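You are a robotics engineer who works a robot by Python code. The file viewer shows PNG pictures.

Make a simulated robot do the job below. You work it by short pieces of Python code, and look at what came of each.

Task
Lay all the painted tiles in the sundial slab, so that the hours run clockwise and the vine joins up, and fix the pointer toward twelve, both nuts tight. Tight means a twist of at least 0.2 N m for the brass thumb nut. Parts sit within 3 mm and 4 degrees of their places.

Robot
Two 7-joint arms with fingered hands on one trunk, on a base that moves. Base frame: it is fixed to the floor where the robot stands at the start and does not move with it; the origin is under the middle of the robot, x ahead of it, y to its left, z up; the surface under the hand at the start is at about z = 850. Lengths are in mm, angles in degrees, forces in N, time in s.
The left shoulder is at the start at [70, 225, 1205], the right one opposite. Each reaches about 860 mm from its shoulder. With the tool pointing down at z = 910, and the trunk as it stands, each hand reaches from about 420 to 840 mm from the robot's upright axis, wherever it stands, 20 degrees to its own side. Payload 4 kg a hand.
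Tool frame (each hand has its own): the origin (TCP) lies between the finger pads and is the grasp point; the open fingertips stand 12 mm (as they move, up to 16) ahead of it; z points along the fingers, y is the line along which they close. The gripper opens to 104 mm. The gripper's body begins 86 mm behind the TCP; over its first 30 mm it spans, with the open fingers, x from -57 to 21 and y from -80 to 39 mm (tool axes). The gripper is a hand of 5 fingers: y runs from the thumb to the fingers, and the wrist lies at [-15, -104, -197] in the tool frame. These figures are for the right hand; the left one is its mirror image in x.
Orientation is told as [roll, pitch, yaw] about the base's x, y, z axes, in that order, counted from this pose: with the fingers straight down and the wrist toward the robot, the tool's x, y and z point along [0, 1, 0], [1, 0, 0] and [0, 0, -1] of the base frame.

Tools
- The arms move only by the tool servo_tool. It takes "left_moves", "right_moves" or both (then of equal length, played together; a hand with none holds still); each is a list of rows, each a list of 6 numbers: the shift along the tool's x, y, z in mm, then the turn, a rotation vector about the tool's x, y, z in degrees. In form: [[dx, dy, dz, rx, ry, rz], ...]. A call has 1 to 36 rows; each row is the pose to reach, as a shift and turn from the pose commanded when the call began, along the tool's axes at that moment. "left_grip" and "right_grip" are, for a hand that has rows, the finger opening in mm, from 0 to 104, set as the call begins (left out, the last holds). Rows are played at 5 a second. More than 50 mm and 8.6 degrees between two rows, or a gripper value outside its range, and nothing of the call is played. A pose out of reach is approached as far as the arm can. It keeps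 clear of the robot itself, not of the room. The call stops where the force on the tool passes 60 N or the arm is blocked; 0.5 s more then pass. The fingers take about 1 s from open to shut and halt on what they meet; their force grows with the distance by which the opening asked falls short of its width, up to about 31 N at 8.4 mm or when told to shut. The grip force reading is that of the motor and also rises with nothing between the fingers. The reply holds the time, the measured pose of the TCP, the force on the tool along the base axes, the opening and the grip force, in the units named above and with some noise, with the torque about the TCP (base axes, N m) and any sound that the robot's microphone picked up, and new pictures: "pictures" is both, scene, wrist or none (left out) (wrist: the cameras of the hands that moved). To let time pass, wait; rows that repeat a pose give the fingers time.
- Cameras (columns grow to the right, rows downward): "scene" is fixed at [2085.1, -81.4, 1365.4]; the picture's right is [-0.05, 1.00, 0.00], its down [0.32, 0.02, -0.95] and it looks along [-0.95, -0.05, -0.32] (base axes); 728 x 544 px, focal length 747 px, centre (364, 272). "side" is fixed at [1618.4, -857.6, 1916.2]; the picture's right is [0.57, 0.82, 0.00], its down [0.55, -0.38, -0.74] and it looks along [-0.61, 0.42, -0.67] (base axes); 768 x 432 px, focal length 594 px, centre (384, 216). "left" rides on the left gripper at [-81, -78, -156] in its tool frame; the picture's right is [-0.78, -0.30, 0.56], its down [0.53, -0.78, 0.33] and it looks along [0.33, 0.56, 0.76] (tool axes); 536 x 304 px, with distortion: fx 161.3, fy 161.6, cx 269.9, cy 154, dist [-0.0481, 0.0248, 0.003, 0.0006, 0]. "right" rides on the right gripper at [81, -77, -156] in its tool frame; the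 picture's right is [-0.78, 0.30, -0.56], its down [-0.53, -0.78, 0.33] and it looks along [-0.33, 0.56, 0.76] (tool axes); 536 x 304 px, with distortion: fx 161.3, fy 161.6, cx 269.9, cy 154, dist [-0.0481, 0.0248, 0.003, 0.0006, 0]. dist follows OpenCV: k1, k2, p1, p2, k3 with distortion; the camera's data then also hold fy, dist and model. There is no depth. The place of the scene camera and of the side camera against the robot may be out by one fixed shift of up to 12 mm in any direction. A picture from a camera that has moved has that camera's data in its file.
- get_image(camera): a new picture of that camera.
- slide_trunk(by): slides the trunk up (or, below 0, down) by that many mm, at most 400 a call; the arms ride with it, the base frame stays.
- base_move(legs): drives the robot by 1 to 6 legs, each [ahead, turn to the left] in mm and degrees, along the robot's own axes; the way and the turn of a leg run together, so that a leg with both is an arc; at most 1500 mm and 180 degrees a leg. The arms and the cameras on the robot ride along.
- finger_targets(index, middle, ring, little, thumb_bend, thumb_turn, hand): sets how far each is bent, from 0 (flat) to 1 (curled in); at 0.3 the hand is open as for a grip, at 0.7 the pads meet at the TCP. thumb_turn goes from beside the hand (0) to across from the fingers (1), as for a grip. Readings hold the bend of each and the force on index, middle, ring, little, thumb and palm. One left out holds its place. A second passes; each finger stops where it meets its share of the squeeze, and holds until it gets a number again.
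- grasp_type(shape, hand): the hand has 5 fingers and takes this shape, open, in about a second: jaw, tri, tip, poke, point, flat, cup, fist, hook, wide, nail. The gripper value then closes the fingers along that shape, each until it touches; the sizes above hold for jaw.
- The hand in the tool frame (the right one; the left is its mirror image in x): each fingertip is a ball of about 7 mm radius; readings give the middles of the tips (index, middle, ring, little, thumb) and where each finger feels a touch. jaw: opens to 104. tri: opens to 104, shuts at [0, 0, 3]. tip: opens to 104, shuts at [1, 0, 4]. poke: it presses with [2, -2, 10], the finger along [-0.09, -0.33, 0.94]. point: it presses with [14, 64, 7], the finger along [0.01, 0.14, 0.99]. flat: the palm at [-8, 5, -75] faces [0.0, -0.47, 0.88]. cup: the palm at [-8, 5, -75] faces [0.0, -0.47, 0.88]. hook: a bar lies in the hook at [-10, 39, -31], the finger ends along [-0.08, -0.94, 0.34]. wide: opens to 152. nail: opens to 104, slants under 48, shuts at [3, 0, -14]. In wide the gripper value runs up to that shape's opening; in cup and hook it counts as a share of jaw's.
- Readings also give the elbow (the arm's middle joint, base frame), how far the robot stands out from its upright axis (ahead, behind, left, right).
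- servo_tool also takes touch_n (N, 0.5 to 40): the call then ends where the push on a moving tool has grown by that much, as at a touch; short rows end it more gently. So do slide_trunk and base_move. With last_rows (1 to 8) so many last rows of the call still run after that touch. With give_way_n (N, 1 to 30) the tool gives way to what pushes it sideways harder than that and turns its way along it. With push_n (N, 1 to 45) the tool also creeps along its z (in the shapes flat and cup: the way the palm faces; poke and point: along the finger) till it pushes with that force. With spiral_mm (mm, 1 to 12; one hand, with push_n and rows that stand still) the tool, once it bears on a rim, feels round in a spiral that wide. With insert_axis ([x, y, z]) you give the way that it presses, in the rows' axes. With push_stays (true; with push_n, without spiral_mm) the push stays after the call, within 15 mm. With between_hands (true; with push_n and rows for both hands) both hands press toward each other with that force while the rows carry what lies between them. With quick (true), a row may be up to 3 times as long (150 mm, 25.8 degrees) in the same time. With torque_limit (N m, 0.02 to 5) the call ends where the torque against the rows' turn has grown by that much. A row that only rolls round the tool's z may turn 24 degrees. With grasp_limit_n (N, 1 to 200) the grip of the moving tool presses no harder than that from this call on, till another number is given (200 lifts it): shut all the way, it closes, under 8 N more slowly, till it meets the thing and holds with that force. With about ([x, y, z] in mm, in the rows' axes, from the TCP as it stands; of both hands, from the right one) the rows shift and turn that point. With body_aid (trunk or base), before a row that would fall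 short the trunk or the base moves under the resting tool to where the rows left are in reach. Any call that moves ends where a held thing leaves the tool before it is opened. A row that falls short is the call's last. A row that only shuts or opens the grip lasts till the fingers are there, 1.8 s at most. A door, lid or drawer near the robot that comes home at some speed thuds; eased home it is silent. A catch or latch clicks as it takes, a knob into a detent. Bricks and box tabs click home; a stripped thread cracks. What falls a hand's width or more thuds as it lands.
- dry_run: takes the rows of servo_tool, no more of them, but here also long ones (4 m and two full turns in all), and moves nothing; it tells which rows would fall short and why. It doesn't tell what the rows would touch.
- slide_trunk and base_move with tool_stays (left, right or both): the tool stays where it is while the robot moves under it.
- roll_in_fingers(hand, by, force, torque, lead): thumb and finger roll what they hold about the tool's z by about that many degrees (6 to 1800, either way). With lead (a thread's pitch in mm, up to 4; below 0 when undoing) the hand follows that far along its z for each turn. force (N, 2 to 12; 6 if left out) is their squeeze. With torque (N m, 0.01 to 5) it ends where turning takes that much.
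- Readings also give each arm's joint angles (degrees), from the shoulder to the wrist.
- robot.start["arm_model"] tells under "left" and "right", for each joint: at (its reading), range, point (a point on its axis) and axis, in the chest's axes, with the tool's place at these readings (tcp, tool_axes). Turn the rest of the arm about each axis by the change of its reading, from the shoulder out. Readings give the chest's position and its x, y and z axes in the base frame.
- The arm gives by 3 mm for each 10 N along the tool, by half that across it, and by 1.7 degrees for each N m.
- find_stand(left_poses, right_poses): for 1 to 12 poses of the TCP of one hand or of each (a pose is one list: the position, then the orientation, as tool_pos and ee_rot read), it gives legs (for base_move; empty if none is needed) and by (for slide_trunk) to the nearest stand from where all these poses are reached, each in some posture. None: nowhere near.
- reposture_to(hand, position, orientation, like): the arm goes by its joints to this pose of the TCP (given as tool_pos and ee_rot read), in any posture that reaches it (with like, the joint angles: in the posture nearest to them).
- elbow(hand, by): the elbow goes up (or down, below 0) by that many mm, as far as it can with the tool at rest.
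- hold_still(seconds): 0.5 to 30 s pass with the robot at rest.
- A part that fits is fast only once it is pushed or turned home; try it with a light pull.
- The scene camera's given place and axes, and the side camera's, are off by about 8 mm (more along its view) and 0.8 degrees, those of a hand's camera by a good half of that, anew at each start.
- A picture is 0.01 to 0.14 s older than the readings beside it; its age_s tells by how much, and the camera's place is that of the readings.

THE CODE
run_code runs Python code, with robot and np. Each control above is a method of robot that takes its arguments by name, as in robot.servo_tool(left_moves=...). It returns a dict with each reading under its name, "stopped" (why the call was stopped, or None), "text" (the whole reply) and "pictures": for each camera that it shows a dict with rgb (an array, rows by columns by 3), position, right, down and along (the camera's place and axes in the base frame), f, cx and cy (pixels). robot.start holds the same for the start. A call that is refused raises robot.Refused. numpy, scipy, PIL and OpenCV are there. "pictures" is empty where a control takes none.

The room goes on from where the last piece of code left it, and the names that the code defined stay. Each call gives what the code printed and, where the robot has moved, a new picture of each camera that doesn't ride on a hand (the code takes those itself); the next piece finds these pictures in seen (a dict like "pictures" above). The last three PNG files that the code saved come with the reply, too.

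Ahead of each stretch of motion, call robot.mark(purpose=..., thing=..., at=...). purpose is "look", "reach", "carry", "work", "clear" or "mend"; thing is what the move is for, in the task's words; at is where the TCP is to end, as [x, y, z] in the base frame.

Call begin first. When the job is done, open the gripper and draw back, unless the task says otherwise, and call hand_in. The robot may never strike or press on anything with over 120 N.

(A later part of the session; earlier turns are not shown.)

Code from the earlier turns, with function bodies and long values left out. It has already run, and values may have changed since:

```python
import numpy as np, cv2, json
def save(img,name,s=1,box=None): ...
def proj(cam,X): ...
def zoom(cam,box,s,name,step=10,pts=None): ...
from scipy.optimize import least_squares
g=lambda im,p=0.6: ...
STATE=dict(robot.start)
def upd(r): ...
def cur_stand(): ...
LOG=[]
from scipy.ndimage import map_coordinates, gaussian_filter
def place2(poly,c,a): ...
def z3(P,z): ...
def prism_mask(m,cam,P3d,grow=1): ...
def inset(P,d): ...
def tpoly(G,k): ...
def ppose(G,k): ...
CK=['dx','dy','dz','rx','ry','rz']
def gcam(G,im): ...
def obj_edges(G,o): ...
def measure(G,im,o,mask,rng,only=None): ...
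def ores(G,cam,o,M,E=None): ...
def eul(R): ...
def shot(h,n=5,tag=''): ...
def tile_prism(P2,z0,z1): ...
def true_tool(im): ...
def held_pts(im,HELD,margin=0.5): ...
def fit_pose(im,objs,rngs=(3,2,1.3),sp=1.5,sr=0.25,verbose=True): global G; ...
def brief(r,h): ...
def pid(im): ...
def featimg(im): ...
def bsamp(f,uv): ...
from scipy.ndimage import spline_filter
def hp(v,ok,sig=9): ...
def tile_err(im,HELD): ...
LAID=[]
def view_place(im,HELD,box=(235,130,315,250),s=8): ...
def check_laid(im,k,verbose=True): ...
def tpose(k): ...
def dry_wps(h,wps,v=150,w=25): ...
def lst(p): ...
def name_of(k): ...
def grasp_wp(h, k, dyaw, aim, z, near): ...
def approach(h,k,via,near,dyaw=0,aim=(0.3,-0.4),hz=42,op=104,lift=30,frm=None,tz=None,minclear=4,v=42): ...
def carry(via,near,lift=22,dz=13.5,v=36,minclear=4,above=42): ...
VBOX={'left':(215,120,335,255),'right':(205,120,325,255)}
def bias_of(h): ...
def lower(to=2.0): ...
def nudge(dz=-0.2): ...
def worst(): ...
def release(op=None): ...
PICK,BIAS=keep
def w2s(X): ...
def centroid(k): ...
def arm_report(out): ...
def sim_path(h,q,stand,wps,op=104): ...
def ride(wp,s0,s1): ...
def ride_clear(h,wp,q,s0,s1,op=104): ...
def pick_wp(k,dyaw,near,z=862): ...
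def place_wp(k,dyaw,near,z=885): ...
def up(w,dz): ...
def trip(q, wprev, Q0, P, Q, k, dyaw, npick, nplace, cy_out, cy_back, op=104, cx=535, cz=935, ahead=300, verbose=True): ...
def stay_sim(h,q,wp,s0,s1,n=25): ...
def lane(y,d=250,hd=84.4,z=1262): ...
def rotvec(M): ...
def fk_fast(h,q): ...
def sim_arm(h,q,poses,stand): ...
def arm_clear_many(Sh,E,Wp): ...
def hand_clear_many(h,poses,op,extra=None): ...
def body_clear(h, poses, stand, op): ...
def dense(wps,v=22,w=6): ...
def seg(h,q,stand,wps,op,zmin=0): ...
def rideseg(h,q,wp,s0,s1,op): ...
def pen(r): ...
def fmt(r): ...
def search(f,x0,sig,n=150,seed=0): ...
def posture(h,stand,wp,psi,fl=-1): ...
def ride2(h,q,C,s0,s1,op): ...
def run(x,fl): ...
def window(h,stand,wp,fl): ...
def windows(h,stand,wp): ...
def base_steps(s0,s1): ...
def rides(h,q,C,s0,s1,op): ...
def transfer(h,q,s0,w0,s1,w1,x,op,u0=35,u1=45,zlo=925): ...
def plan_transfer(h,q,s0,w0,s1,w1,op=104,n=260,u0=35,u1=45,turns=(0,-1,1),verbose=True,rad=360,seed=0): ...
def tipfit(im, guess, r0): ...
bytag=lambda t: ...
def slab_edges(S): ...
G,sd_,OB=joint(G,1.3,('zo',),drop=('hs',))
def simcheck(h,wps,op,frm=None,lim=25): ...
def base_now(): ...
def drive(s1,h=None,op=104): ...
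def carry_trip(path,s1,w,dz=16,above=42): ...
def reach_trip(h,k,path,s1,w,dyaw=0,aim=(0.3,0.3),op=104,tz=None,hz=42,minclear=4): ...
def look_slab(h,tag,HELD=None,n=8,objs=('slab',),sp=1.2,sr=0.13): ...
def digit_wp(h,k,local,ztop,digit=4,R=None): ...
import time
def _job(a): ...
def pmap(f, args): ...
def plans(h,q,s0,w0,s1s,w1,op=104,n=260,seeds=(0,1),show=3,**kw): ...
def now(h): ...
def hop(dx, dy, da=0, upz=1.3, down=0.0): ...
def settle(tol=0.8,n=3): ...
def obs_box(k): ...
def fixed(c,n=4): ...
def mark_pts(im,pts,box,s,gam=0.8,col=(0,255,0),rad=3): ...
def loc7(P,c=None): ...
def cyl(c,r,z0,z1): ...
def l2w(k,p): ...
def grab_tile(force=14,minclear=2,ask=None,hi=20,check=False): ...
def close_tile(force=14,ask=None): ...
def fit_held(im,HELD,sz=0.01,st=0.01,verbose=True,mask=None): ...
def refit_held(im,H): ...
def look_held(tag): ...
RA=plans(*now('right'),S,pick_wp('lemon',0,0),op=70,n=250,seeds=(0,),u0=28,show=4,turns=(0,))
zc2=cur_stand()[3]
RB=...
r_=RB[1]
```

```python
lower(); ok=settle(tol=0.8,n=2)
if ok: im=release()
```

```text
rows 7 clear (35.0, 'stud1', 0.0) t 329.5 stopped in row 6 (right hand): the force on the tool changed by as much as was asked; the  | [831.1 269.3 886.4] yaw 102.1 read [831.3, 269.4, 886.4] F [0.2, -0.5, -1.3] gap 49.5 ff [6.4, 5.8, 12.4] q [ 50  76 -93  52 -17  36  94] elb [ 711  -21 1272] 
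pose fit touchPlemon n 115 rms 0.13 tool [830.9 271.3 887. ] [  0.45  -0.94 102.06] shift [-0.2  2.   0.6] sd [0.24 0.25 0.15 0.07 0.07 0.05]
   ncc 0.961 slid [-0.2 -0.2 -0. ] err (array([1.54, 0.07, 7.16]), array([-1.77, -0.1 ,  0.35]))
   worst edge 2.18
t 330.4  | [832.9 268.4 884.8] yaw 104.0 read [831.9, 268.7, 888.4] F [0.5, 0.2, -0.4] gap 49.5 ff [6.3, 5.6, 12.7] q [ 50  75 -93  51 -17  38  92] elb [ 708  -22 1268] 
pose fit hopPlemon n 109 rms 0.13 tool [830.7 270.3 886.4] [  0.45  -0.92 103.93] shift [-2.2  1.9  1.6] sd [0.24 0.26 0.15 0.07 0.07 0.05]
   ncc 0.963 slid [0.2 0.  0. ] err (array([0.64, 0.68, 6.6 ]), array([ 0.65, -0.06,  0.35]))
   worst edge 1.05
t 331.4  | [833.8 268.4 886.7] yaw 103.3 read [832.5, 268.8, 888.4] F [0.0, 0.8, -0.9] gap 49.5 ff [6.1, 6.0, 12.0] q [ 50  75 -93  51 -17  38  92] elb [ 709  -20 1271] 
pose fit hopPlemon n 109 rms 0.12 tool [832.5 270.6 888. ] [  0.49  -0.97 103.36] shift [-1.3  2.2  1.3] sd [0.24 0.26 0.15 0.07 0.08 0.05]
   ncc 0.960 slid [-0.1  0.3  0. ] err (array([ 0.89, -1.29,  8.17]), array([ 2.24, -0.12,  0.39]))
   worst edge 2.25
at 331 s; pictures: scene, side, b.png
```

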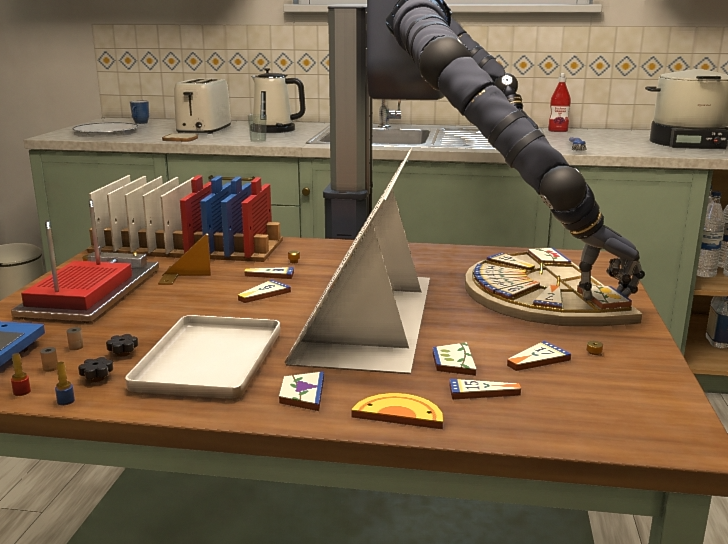

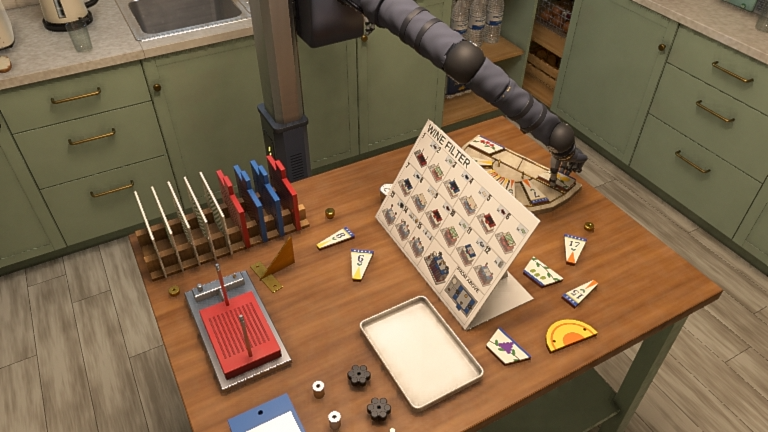

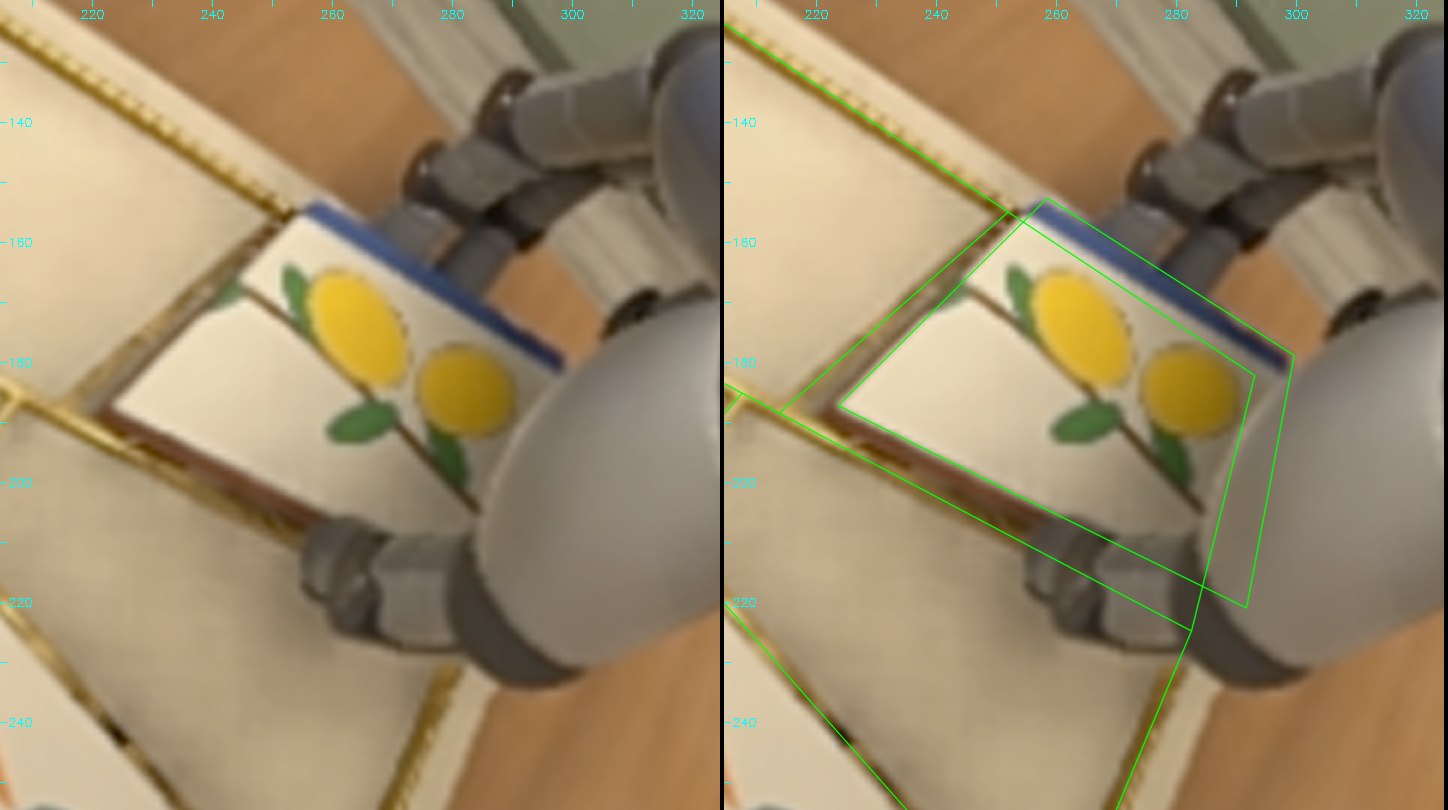

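```python
def setdown(fa=0.7,n=2.5,to=3.0):
    h,k,H=PICK['h'],PICK['k'],PICK['H']; e,a=PICK['e']; b=bias_of(h); d=H[2]@np.array([b[0]-e[0],b[1]-e[1],0.]); da=-a[0]*fa; dz=e[2]-to; m=max(2,int(np.ceil(dz/2.0)))
    rows=[[d[0],d[1],0,0,0,-da]]+[[d[0],d[1],dz*(i+1)/m,0,0,-da] for i in range(m)]
    r=upd(robot.servo_tool(**{h+'_moves':[[float(v) for v in x] for x in rows]},touch_n=n)); brief(r,h); return look_held(f"setP{k}")
setdown(); print(worst(),STATE['right_touch'])
check_laid(PICK['im'],7)
```

```text
t 332.5  | [833.6 267.6 883.5] yaw 102.0 read [832.0, 268.6, 885.0] F [0.7, 0.2, 0.6] gap 49.4 ff [6.1, 6.6, 12.1] q [ 49  76 -93  52 -17  36  93] elb [ 710  -20 1271] 
pose fit setPlemon n 118 rms 0.12 tool [831.3 269.5 884.3] [  0.4   -0.99 101.85] shift [-2.3  1.8  0.8] sd [0.23 0.24 0.14 0.06 0.07 0.05]
   ncc 0.964 slid [ 0.1 -0.2 -0. ] err (array([-0.13,  0.2 ,  4.46]), array([-0.79, -0.15,  0.29]))
0.927028351126161 [[9.6, 28.5, 4.0], [-8.6, 27.7, 4.8], None, None, [-0.5, -28.4, 3.2]]
held fit setPlemon dx dy dz da dpitch droll [ 0.47 -0.32  1.42 -0.16 -0.07 -0.28] ncc 0.968 n 4973
laid 7 (array([ 0.47, -0.32,  1.42]), array([-0.16, -0.07, -0.28]))
at 332 s; pictures: scene, side, b.png
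```

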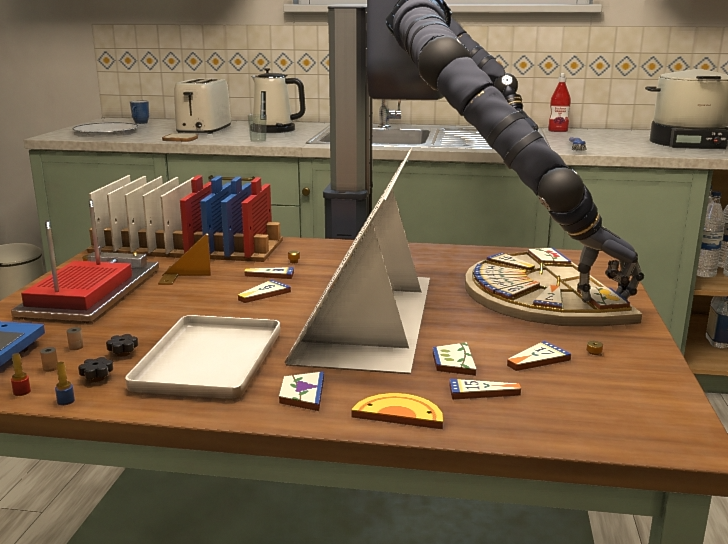

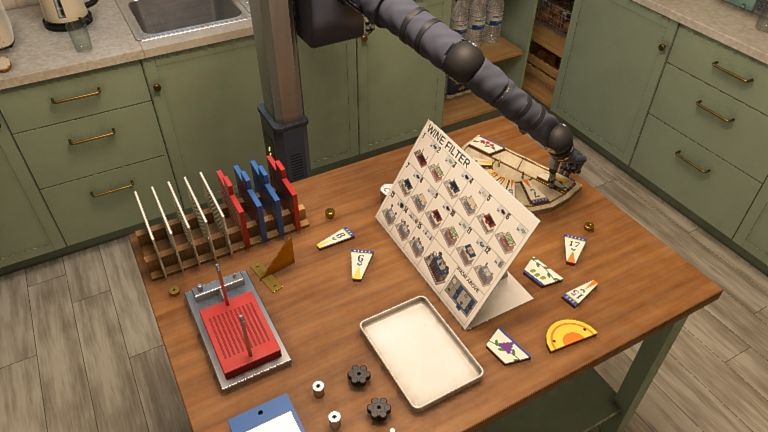

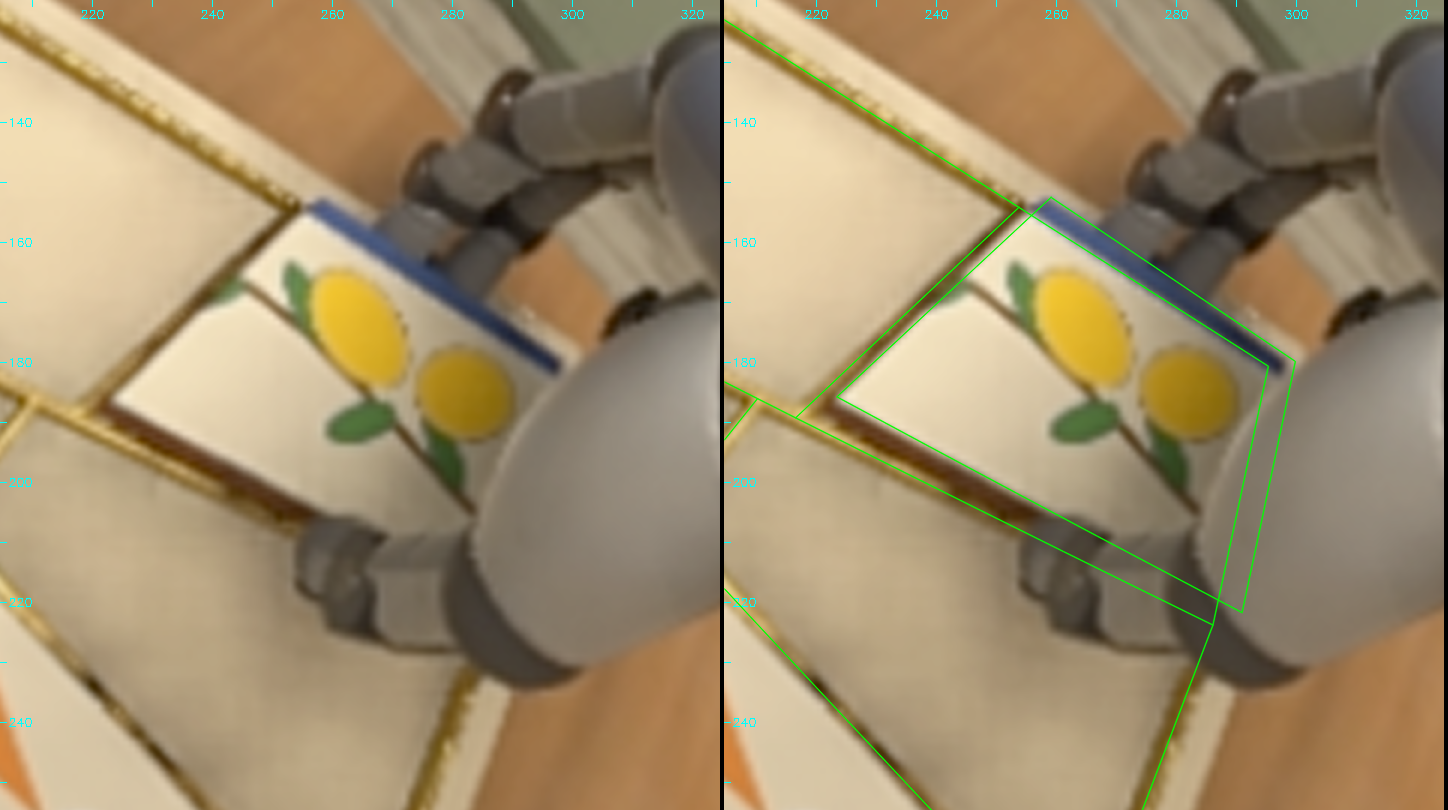

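```python
im=release()
```

```text
t 334.4  | [832.8 267.8 881.8] yaw 102.0 read [832.1, 267.5, 884.2] F [0.3, 0.2, 0.1] gap 72.8 ff [0.0, 0.0, 0.1] q [ 49  76 -93  52 -16  36  93] elb [ 712  -21 1268] 
pose fit rellemon n 120 rms 0.13 tool [831.3 269.5 883.3] [  0.44  -0.96 101.86] shift [-1.5  1.6  1.5] sd [0.22 0.25 0.14 0.06 0.07 0.05]
held fit rellemon dx dy dz da dpitch droll [ 0.2   0.11  0.82  0.22 -0.49  0.57] ncc 0.965 n 5802
laid lemon (array([0.2 , 0.11, 0.82]), array([ 0.22, -0.49,  0.57]))
at 334 s; pictures: scene, side, c.png
```

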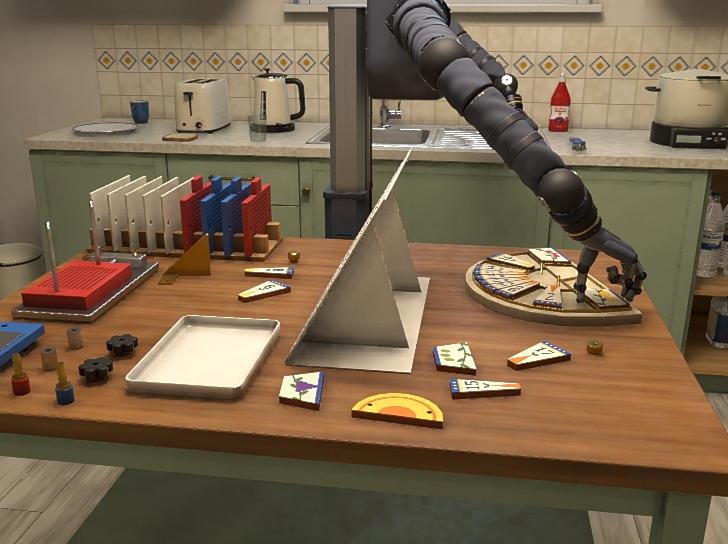

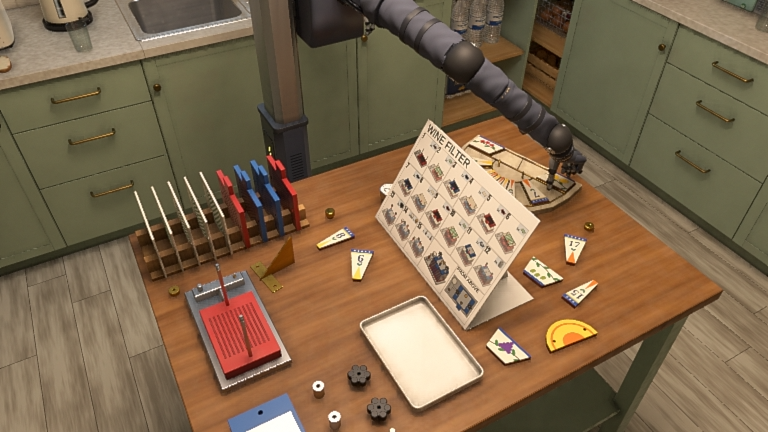

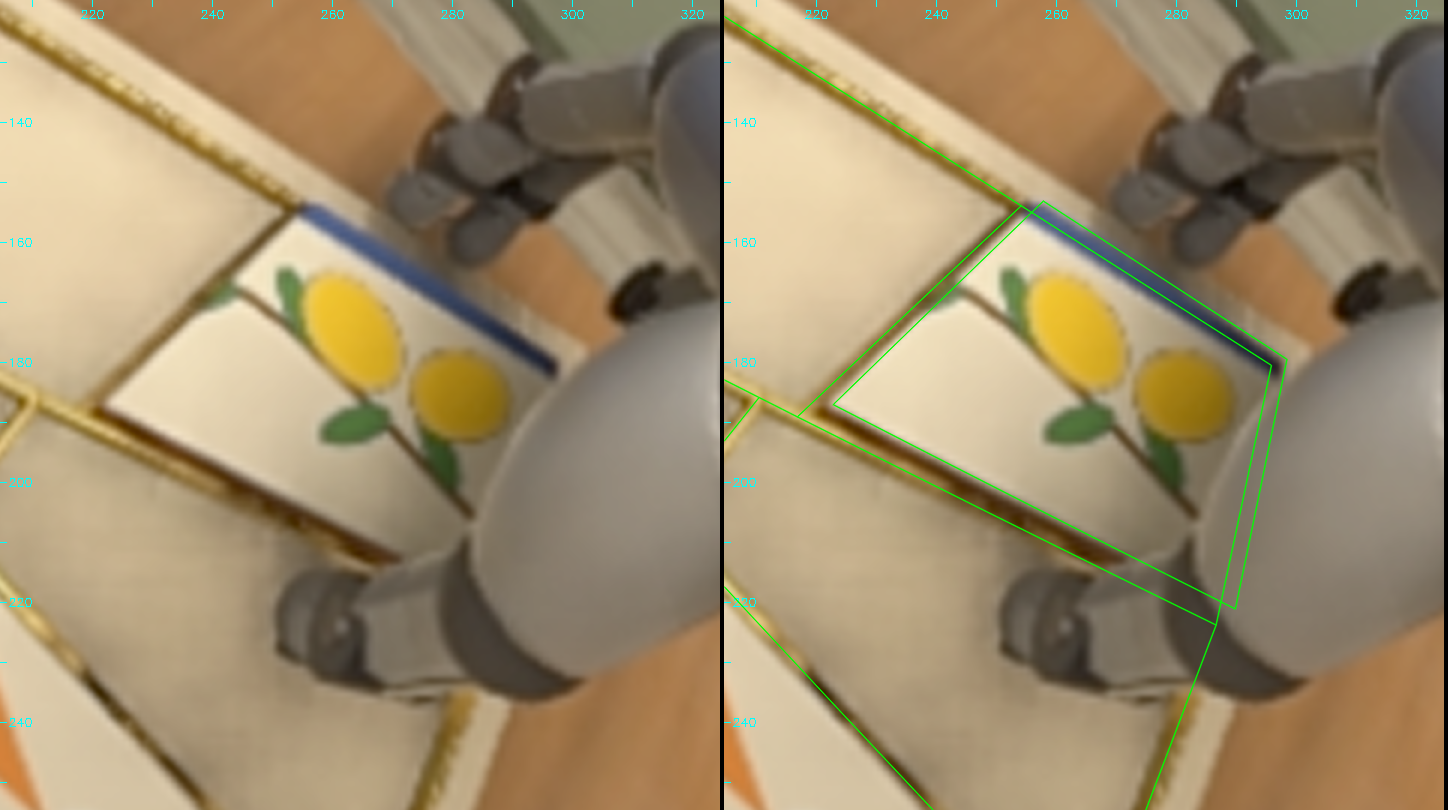

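```python
t0=time.time()
zc2=cur_stand()[3]; print(zc2,tpose(6),tpose(8))
S=[lane(-190,hd=25,z=zc2),lane(-190,hd=45,z=zc2),lane(-260,hd=60,z=zc2),lane(-300,hd=84.4,z=zc2),lane(-260,hd=72,z=zc2),lane(-125,hd=30,z=zc2)]
RA=plans(*now('right'),S,pick_wp(6,0,0),op=104,n=220,seeds=(0,),u0=28,show=4,turns=(0,))
print(time.time()-t0)
```

```text
1337.1 (array([ 777.4448087, -352.5326966]), np.float64(139.13990632172323)) (array([ 667.68494787, -358.29634337]), np.float64(91.18059813726977))
[162, -125, 30, 1337] cost 31 yaw 102->139 [641, 237, 959, 137, 430, 154, 1030, 171, 647, -270, 980, 144]
    m19(J4) arm 73 card hand 31 stud1 body 144 err 1 dq 6 n 14 q [62, 90, -88, 133, -75, 46, 122]
    m90(J0) arm 65 card hand 31 card body 99 err 0 dq 0 n 7 q [62, 90, -88, 133, -75, 46, 122]
    m23(J4) arm 103 rack hand 50 card body 156 err 1 dq 10 n 11 q [54, 57, -88, 40, -51, 84, 40]
[155, -190, 45, 1337] cost 31 yaw 102->139 [690, 185, 943, 147, 448, 144, 1023, 161, 631, -243, 959, 144]
    m17(J4) arm 71 card hand 29 stud1 body 153 err 1 dq 7 n 14 q [51, 97, -82, 135, -76, 38, 126]
    m90(J0) arm 59 card hand 38 card body 99 err 0 dq 0 n 7 q [51, 97, -82, 135, -76, 38, 126]
    m21(J4) arm 113 rack hand 30 card body 164 err 1 dq 11 n 11 q [44, 74, -88, 54, -39, 73, 42]
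[155, -190, 25, 1337] cost 32 yaw 102->139 [627, 264, 1066, 149, 544, 335, 1158, 191, 735, -259, 1101, 129]
    m21(J6) arm 73 card hand 51 stud1 body 322 err 1 dq 5 n 13 q [83, 65, -77, 82, -56, 94, 95]
    m90(J0) arm 152 card hand 27 card body 99 err 0 dq 0 n 9 q [83, 65, -77, 82, -56, 94, 95]
    m23(J4) arm 101 rack hand 64 cardfoot body 322 err 1 dq 5 n 10 q [58, 43, -84, 35, -59, 86, 47]
[149, -260, 60, 1337] cost 34 yaw 102->139 [639, 219, 954, 118, 389, 169, 991, 161, 630, -235, 999, 131]
    m17(J4) arm 71 card hand 28 stud1 body 111 err 1 dq 7 n 14 q [52, 82, -85, 135, -99, 36, 150]
    m90(J0) arm 57 card hand 65 card body 99 err 0 dq 0 n 6 q [52, 82, -85, 135, -99, 36, 150]
    m17(J4) arm 84 card hand 33 card body 124 err 1 dq 8 n 14 q [53, 85, -117, 61, -14, 64, 32]
46.72585582733154
at 334 s; pictures: none, as the robot has not moved
```

```python
t0=time.time()
for r_ in (RA[0],RA[1]):
    print('--- from',r_['s'])
    r_['next']=plans('right',r_['q'],r_['s'],r_['w'],[lane(-125,hd=84.4,z=zc2),lane(-125,hd=70,z=zc2),lane(-190,hd=80,z=zc2),lane(-125,hd=58,z=zc2)],place_wp(6,0,0),op=97,n=220,seeds=(0,),show=3)
print(time.time()-t0)
```

```text
--- from (np.float64(161.76369906677036), np.float64(-125.0), 30, 1337.1)
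[162, -125, 70, 1337] cost 29 yaw 139->362 [671, -286, 964, 177, 555, -227, 1029, 202, 662, 50, 930, 282]
    m18(J6) arm 93 card hand 61 cardfoot body 140 err 1 dq 7 n 10 q [71, 67, -90, 121, -72, 97, 61]
    m90(J0) arm 64 card hand 29 card body 99 err 0 dq 0 n 5 q [71, 67, -90, 121, -72, 97, 61]
    m15(J6) arm 57 card hand 35 card body 154 err 1 dq 7 n 15 q [71, 56, -109, 75, -137, 62, -66]
[162, -125, 84, 1337] cost 32 yaw 139->362 [637, -331, 938, 179, 477, -245, 1011, 208, 569, 119, 925, 289]
    m17(J4) arm 99 card hand 37 rackfoot body 89 err 1 dq 8 n 11 q [65, 69, -93, 135, -80, 92, 68]
    m90(J0) arm 57 card hand 32 card body 99 err 0 dq 0 n 6 q [65, 69, -93, 135, -80, 92, 68]
    m16(J6) arm 78 card hand 114 cardfoot body 106 err 1 dq 7 n 14 q [65, 77, -108, 85, -139, 58, -59]
[155, -190, 80, 1337] cost 33 yaw 139->362 [637, -310, 955, 180, 548, -242, 1026, 189, 593, 41, 942, 275]
    m24(J6) arm 115 rack hand 49 cap body 144 err 1 dq 8 n 10 q [69, 74, -89, 122, -70, 91, 67]
    m90(J0) arm 62 card hand 27 card body 99 err 0 dq 0 n 8 q [69, 74, -89, 122, -70, 91, 67]
    m14(J6) arm 56 card hand 26 stud1 body 155 err 1 dq 7 n 15 q [67, 61, -105, 68, -133, 59, -68]
--- from (np.float64(155.4493714080677), np.float64(-190.0), 45, 1337.1)
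[162, -125, 84, 1337] cost 36 yaw 139->362 [654, -294, 928, 173, 453, -144, 1006, 181, 648, 166, 928, 301]
    m19(J4) arm 59 card hand 38 cap body 80 err 1 dq 6 n 13 q [58, 66, -85, 133, -78, 70, 102]
    m90(J0) arm 57 card hand 69 card body 99 err 0 dq 0 n 6 q [58, 66, -85, 133, -78, 70, 102]
    m14(J6) arm 77 card hand 92 stud2 body 92 err 1 dq 7 n 17 q [61, 78, -104, 85, -139, 59, -60]
[155, -190, 80, 1337] cost 43 yaw 139->362 [649, -252, 926, 164, 461, -158, 1009, 187, 588, 150, 926, 290]
    m20(J4) arm 55 card hand 25 card body 81 err 1 dq 6 n 12 q [60, 67, -86, 132, -77, 73, 96]
    m90(J0) arm 56 card hand 63 card body 99 err 0 dq 0 n 4 q [60, 67, -86, 132, -77, 73, 96]
    m11(J6) arm 56 card hand 117 card body 98 err 1 dq 7 n 17 q [69, 61, -108, 68, -132, 59, -68]
[162, -125, 70, 1337] cost 52 yaw 139->362 [681, -276, 951, 161, 433, -88, 1021, 167, 598, 187, 926, 272]
    m19(J4) arm 58 card hand 35 card body 91 err 1 dq 6 n 14 q [61, 59, -85, 133, -83, 62, 122]
    m90(J0) arm 64 card hand 89 card body 99 err 0 dq 0 n 7 q [61, 59, -85, 133, -83, 62, 122]
    m10(J6) arm 55 card hand 107 stud2 body 104 err 1 dq 9 n 19 q [74, 56, -114, 75, -135, 60, -64]
89.72983026504517
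at 334 s; pictures: none, as the robot has not moved
```

```python
r_=RA[0]; s_=(base_now()[0],base_now()[1],30,zc2)
im=reach_trip('right',6,r_['path'],s_,r_['w'],dyaw=0,aim=(0,0.5),op=104,hz=42)
```

```text
rows 13 clear (29.0, 'stud1', 0.18) t 337.5  | [ 430.1  156.7 1030.6] yaw 170.7 read [428.4, 158.1, 1032.2] F [-0.5, 1.1, 0.6] gap 72.8 ff [0.1, 0.0, 0.0] q [ 58  89 -82 134 -76  46 125] elb [ 720  -75 1327] 
legs [[0, -55.2]] -> [160.1, -122.4, 28.0]  edge dist 252
   sim m23(J4) arm 123 racktab hand 66 card body 160 err 1 dq 9 n 9 q [57, 59, -82, 46, -58, 89, 46]
rows 10 clear (48.5, 'card', 0.2) t 342.9  | [ 775.1 -353.9  903.3] yaw 139.2 read [774.6, -352.9, 904.2] F [-0.2, 0.3, 0.0] gap 97.8 ff [0.1, 0.0, 0.0] q [ 55  60 -79  47 -59  89  47] elb [ 592 -457 1232] 
table 6 [(np.float64(777.26), np.float64(-0.19), np.float64(0.15)), (np.float64(-354.88), np.float64(-2.34), np.float64(0.13)), (np.float64(139.23), np.float64(0.09), np.float64(0.23))] n 35 rms 0.07
at 344 s; pictures: scene, side, a.png
```

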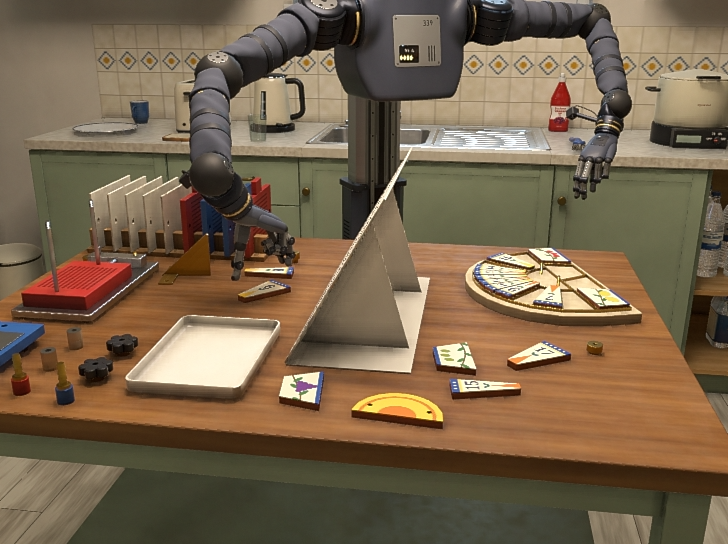

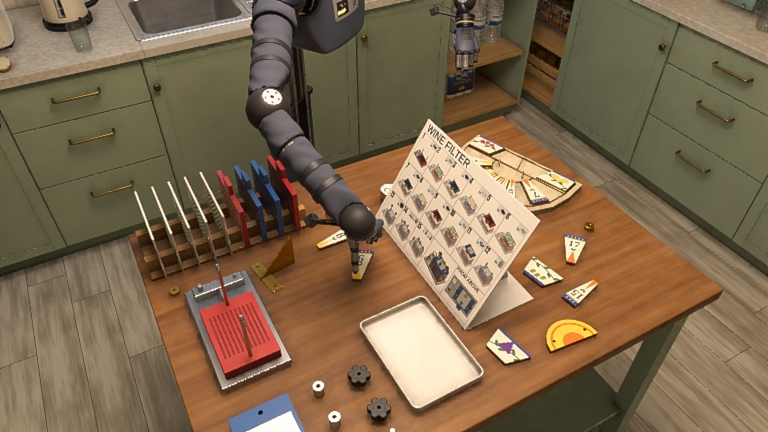

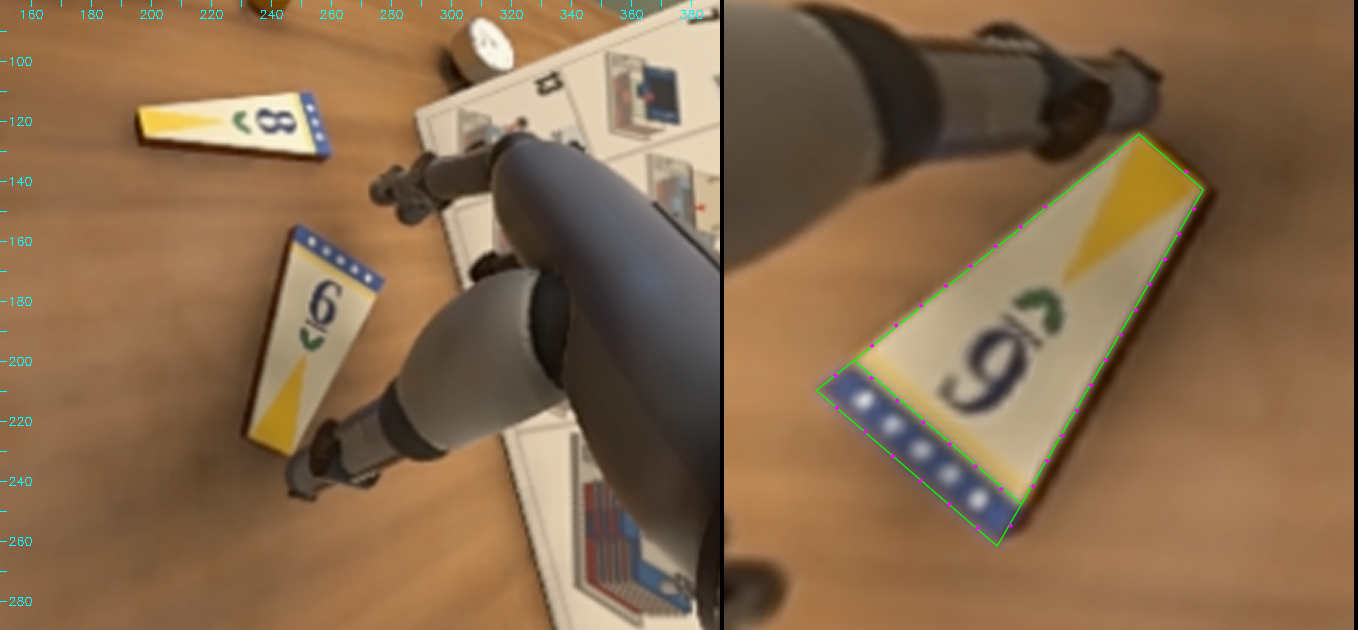

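```python
PICK['aim']=(-1.5,0.5)
H=grab_tile()
save(zoom(g(PICK['imc']['rgb'],0.8),(190,110,340,270),5,None),'b.png')
b=base_now(); zc2=b[3]
RB=plans(*now('right'),[(b[0],b[1],84.4,zc2),(b[0],b[1],72,zc2)],place_wp(6,0,0),op=97,n=300,seeds=(0,1),show=4,u0=45)
```

```text
rows 11 clear (54.7, 'cardfoot', 0.43) t 348.9 stopped in row 11 (right hand): the force on the tool changed by as much as was asked; the | [ 777.5 -357.4  859.8] yaw 139.2 read [776.0, -355.6, 860.4] F [-0.2, 0.4, -0.8] gap 97.8 ff [0.0, 0.4, 0.1] q [ 52  53 -79  35 -59  88  40] elb [ 596 -428 1209] 
t 350.6  | [ 778.2 -357.7  859.7] yaw 139.2 read [776.7, -355.2, 862.5] F [-0.2, -0.2, 2.1] gap 94.2 ff [8.9, 4.9, 13.7] q [ 52  53 -79  36 -59  88  40] elb [ 596 -428 1214] 
[[9.5, 50.5, 0.8], [-9.1, 50.8, 4.2], None, None, [-0.2, -47.2, -1.2]]
z by pose -1.73 held fit closed6 dx dy dz da dpitch droll [-0.66 -0.34 -0.    0.74  0.    0.  ] ncc 0.968 n 5201
held fit closed6 dx dy dz da dpitch droll [ 0.09 -0.08 -0.13  0.04  0.    0.  ] ncc 0.968 n 5163
in tool [-1.95  2.03 -0.81]
[160, -122, 84, 1336] cost 31 yaw 139->362 [595, -287, 993, 167, 517, -254, 1020, 186, 566, 118, 926, 282]
    m25(J6) arm 106 rack hand 67 ptr body 124 err 1 dq 8 n 11 q [59, 76, -80, 126, -72, 90, 71]
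    m90(J0) arm 56 card hand 27 card body 99 err 0 dq 0 n 7 q [59, 76, -80, 126, -72, 90, 71]
    m14(J6) arm 71 card hand 125 stud2 body 136 err 1 dq 7 n 14 q [56, 78, -98, 85, -140, 59, -61]
[160, -122, 72, 1336] cost 34 yaw 139->362 [700, -244, 964, 181, 549, -226, 1034, 190, 693, 50, 931, 271]
    m17(J6) arm 96 card hand 39 card body 142 err 1 dq 6 n 11 q [66, 68, -82, 120, -70, 95, 69]
    m90(J0) arm 70 card hand 35 card body 99 err 0 dq 0 n 5 q [66, 68, -82, 120, -70, 95, 69]
    m14(J6) arm 56 card hand 37 card body 151 err 1 dq 7 n 17 q [65, 61, -101, 77, -139, 63, -68]
[160, -122, 84, 1336] cost 34 yaw 139->362 [671, -302, 925, 161, 463, -194, 1014, 183, 678, 124, 932, 312]
    m20(J4) arm 93 card hand 41 cap body 78 err 1 dq 8 n 12 q [58, 65, -83, 132, -76, 83, 88]
    m90(J0) arm 56 card hand 57 card body 99 err 0 dq 0 n 7 q [58, 65, -83, 132, -76, 83, 88]
    m14(J6) arm 72 card hand 54 stud2 body 88 err 1 dq 7 n 16 q [56, 78, -98, 85, -140, 59, -61]
[160, -122, 72, 1336] cost 38 yaw 139->362 [634, -231, 983, 188, 555, -197, 1029, 198, 669, 101, 925, 271]
    m16(J6) arm 72 card hand 39 card body 144 err 1 dq 7 n 11 q [66, 60, -82, 117, -72, 99, 67]
    m90(J0) arm 65 card hand 30 card body 99 err 0 dq 0 n 5 q [66, 60, -82, 117, -72, 99, 67]
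    m12(J6) arm 58 card hand 36 stud2 body 156 err 1 dq 7 n 17 q [67, 60, -104, 77, -139, 62, -67]
at 351 s; pictures: scene, side, b.png
```

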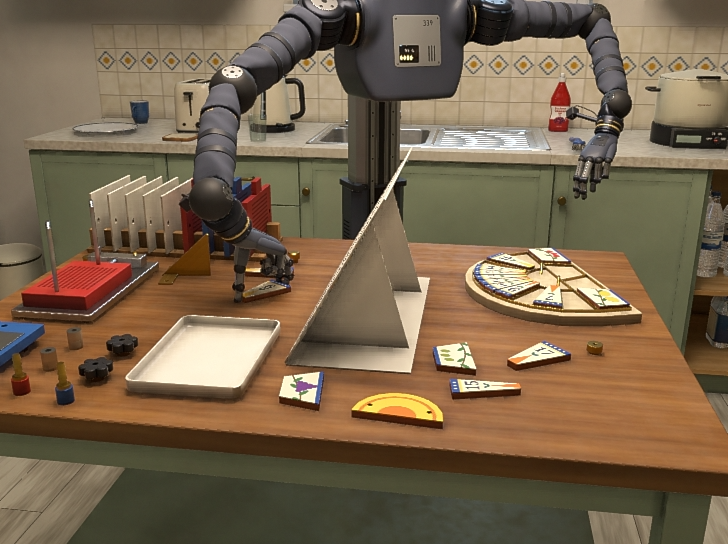

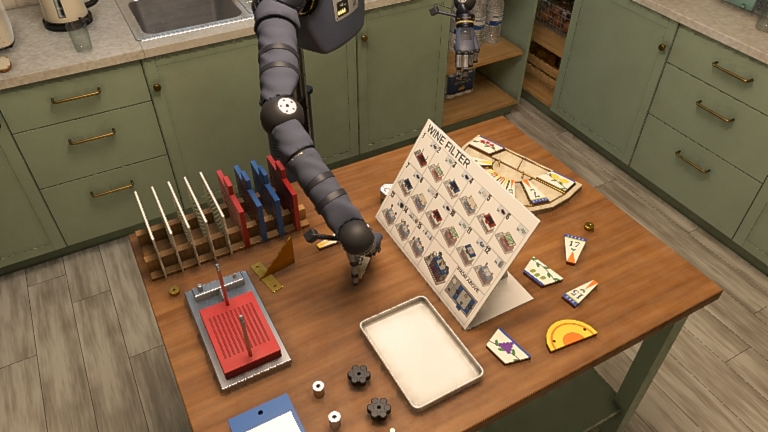

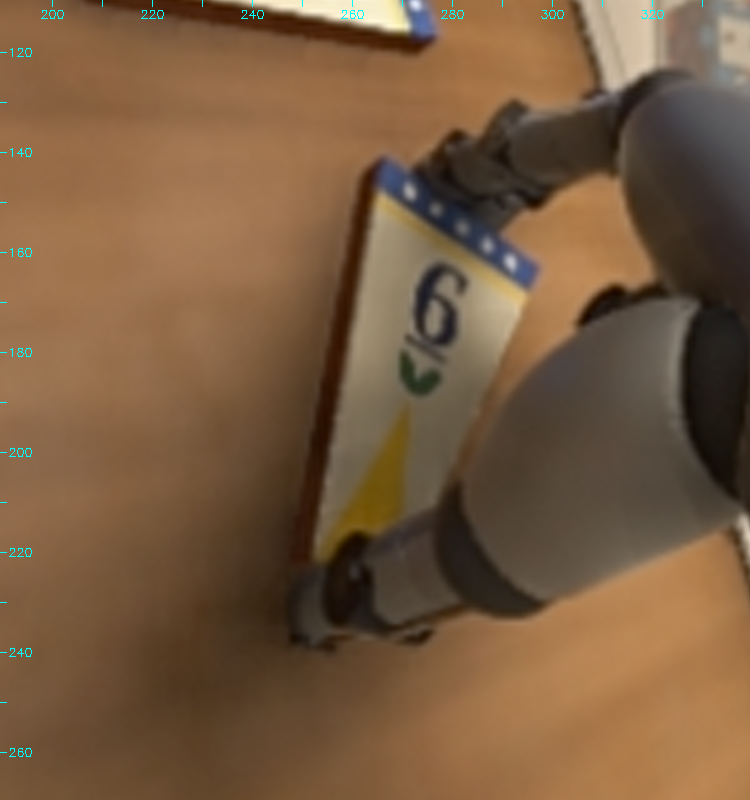

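```python
BIAS['right']=(0.4,-0.1,0)
r_=RB[2]; e=carry_trip(r_['path'],r_['s'],r_['w'])
```

```text
rows 14 clear (38.6, 'cap', 0.34) t 353.9  | [ 464.2 -193.3 1012.7] yaw 182.7 read [463.3, -191.8, 1015.0] F [-0.5, 0.4, -0.1] gap 94.1 ff [8.7, 4.7, 13.3] q [ 59  65 -83 133 -76  83  88] elb [ 583 -476 1258] 
legs [[0, 56.3]] -> [160.6, -119.0, 84.2]  edge dist 252
   sim m14(J6) arm 72 card hand 170 card body 87 err 1 dq 7 n 15 q [57, 79, -97, 87, -139, 61, -62]
rows 19 clear (8.0, 'stud1', 0.98) t 361.6  | [828.4 216.6 896.6] yaw 361.4 read [827.0, 218.4, 898.3] F [0.9, 0.3, -0.5] gap 92.9 ff [9.0, 3.8, 12.9] q [  55   80  -95   87 -139   61  -62] elb [ 714  -37 1287] 
pose fit hoverP6 n 20 rms 0.12 tool [826.6 219.5 895.6] [-0.05 -0.84  1.39] shift [-1.7  2.9 -1. ] sd [0.42 0.52 0.4  0.12 0.12 0.12]
held fit hoverP6 dx dy dz da dpitch droll [ 0.19 -0.06 -0.06 -0.13  0.44  0.25] ncc 0.967 n 5022
   ncc 0.966 slid [ 0.3 -1.6 -0. ] err (array([-3.16,  1.29, 16.23]), array([-0.66, -0.01,  0.09]))
at 362 s; pictures: scene, side, b.png
```

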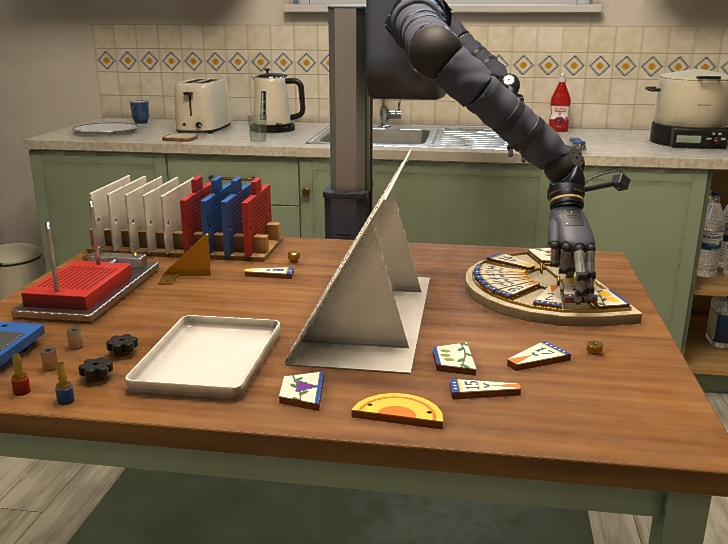

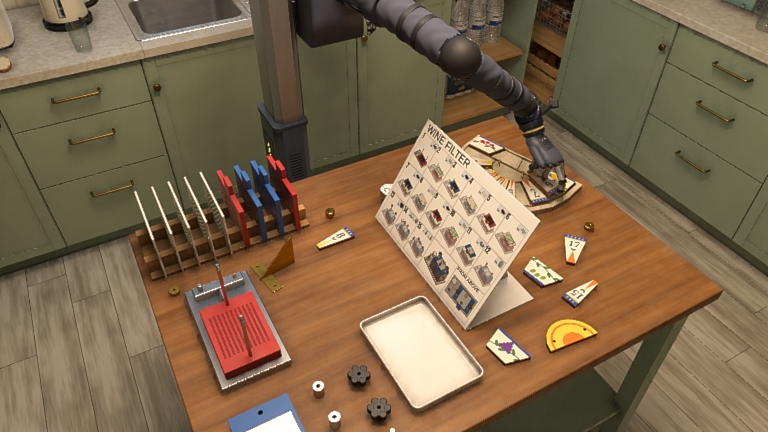

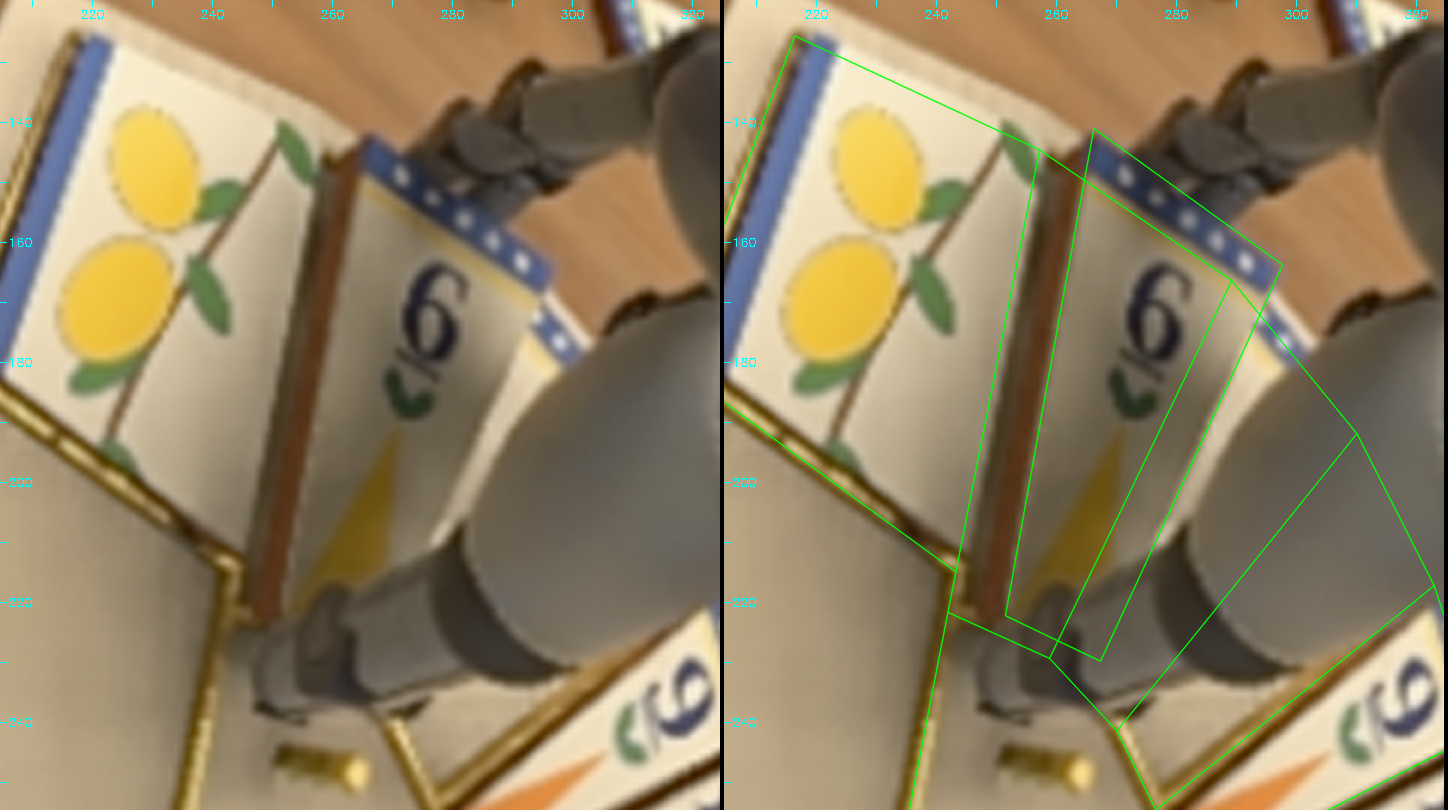

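```python
MAPT={}
def make_map(im,k,step=0.8,ins=2.6,keep=True):
    P=inset(tpoly(G,k),ins); lo=P.min(0); hi=P.max(0); X,Y=np.meshgrid(np.arange(lo[0],hi[0],step),np.arange(lo[1],hi[1],step),indexing='ij'); L=np.stack([X,Y],-1)
    t=np.roll(P,-1,0)-P; d=L[:,:,None]-P; ok=((t[:,0]*d[...,1]-t[:,1]*d[...,0])>=0).all(-1); full=ok.sum()
    W=z3(place2(L.reshape(-1,2),*ppose(G,k)),G['zf']+G['th']).reshape(L.shape[:2]+(3,)); uv=proj(gcam(G,im),W); q=np.round(uv).astype(int)
    ok&=(q[...,0]>3)&(q[...,0]<532)&(q[...,1]>3)&(q[...,1]<300); ok&=im.get('maskh',im['mask0'])[np.clip(q[...,1],0,303),np.clip(q[...,0],0,535)]==0
    if ok.sum()>0.4*full: MAPT[k]=dict(W=W,ok=ok,val=bsamp(featimg(im),uv))
    return ok.sum()/full
def fit_map(im,sp=1.5,sr=0.15,wt=0.10,verbose=True):
    global G
    keys=[im['pid']+k for k in CK]; f=featimg(im); F=[spline_filter(f[...,c],3,mode='nearest') for c in range(3)]; cam=gcam(G,im); T=[]
    for k,m in MAPT.items():
        q=np.round(proj(cam,m['W'])).astype(int); ok=m['ok']&(q[...,0]>5)&(q[...,0]<530)&(q[...,1]>5)&(q[...,1]<298)&((m['W']-cam['position'])@cam['along']>40)
        ok&=cv2.dilate(im['maskh'].astype(np.uint8),np.ones((3,3),np.uint8))[np.clip(q[...,1],0,303),np.clip(q[...,0],0,535)]==0
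        if ok.sum()>500: ref=hp(m['val'],ok)[ok].ravel(); T.append((k,m['W'],ok,ref/ref.std()))
    M=measure(G,im,'slab',im['mask'],1.5); E=obj_edges(G,'slab'); sg=np.array([sp]*3+[sr]*3)
    def parts(x):
        Gx=dict(G); Gx.update(zip(keys,x)); c=gcam(Gx,im); out=[]
        for k,W,ok,ref in T:
            uv=proj(c,W); v=np.stack([map_coordinates(F[i],[uv[...,1],uv[...,0]],order=3,prefilter=False,mode='nearest') for i in range(3)],-1); v=hp(v,ok)[ok].ravel(); out.append(v/v.std()-ref)
        return out,(ores(Gx,c,'slab',M,E)/0.3 if M is not None else np.zeros(0))
    def res(x):
        a,b=parts(x); return np.concatenate([wt*u for u in a]+[b,x/sg])
    x0=np.array([G[q] for q in keys]); s=least_squares(res,x0,x_scale=sg,diff_step=None,max_nfev=12); G.update(zip(keys,s.x)); a,b=parts(s.x); p,R=true_tool(im)
    if verbose: print('map fit',im['tag'],{t[0]:(int(t[2].sum()),round(1-0.5*np.mean(u**2),2)) for t,u in zip(T,a)},'strips',len(b),'%.2f'%(0.3*np.sqrt(np.mean(b**2)) if len(b) else 0),'tool',np.round(p,1),eul(R),'sd',np.round(np.sqrt(np.diag(np.linalg.inv(s.jac.T@s.jac))),2))
def look_slab(h,tag,HELD=None,n=8,objs=('slab',),sp=1.2,sr=0.13,im=None):
    if im is None: im=shot(h,n,tag); im['mask0']=im['mask'].copy()
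    for it in range(2):
        cam=gcam(G,im); im['mask']=im['mask0'].copy()
        if HELD is not None: prism_mask(im['mask'],cam,held_pts(im,HELD),2)
        im['maskh']=im['mask'].copy()
        for k in LAID: prism_mask(im['mask'],cam,tile_prism(place2(tpoly(G,k),*ppose(G,k)),G['zf'],G['zf']+G['th']),0)
        fit_pose(im,list(objs),rngs=(4,2.5) if it==0 else (1.5,1.3),sp=sp,sr=sr,verbose=it==1)
    if MAPT: fit_map(im)
    return im
import cv2
tags={q['tag']:q for q in LOG}
for k,t in (('lemon','rellemon'),(7,'rellemon'),(9,'rel12'),(10,'rel12'),(11,'rel13'),(12,'rel14'),(13,'rel14'),(14,'rel14')):
    print(k,t,round(make_map(tags[t],k),2))
print([t for t in tags if t.startswith('rel')])
t0=time.time(); e=look_held('hoverP6b'); print(time.time()-t0)
```

```text
lemon rellemon 0.69
7 rellemon 0.83
9 rel12 1.0
10 rel12 1.0
11 rel13 1.0
12 rel14 1.0
13 rel14 1.0
14 rel14 0.94
['rel11', 'rel9', 'rel16', 'relcherry', 'rel10', 'rel10b', 'rel13', 'rel12', 'rel14', 'rel7', 'rellemon']
pose fit hoverP6b n 21 rms 0.12 tool [826.6 219.5 895.6] [-0.05 -0.84  1.39] shift [-1.7  2.9 -1. ] sd [0.42 0.51 0.4  0.12 0.12 0.12]
map fit hoverP6b {'lemon': (4198, np.float64(0.93)), 9: (2060, np.float64(0.95)), 10: (1881, np.float64(0.95)), 11: (1654, np.float64(0.95))} strips 21 0.19 tool [826.4 219.8 896. ] [-0.18 -0.79  1.25] sd [0.39 0.44 0.29 0.11 0.1  0.07]
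held fit hoverP6b dx dy dz da dpitch droll [ 0.16 -0.07 -0.06 -0.12  0.44  0.25] ncc 0.967 n 5023
   ncc 0.965 slid [0. 0. 0.] err (array([-3.4 ,  1.64, 16.68]), array([-0.81,  0.04, -0.03]))
6.846345901489258
at 362 s; pictures: b.png
```

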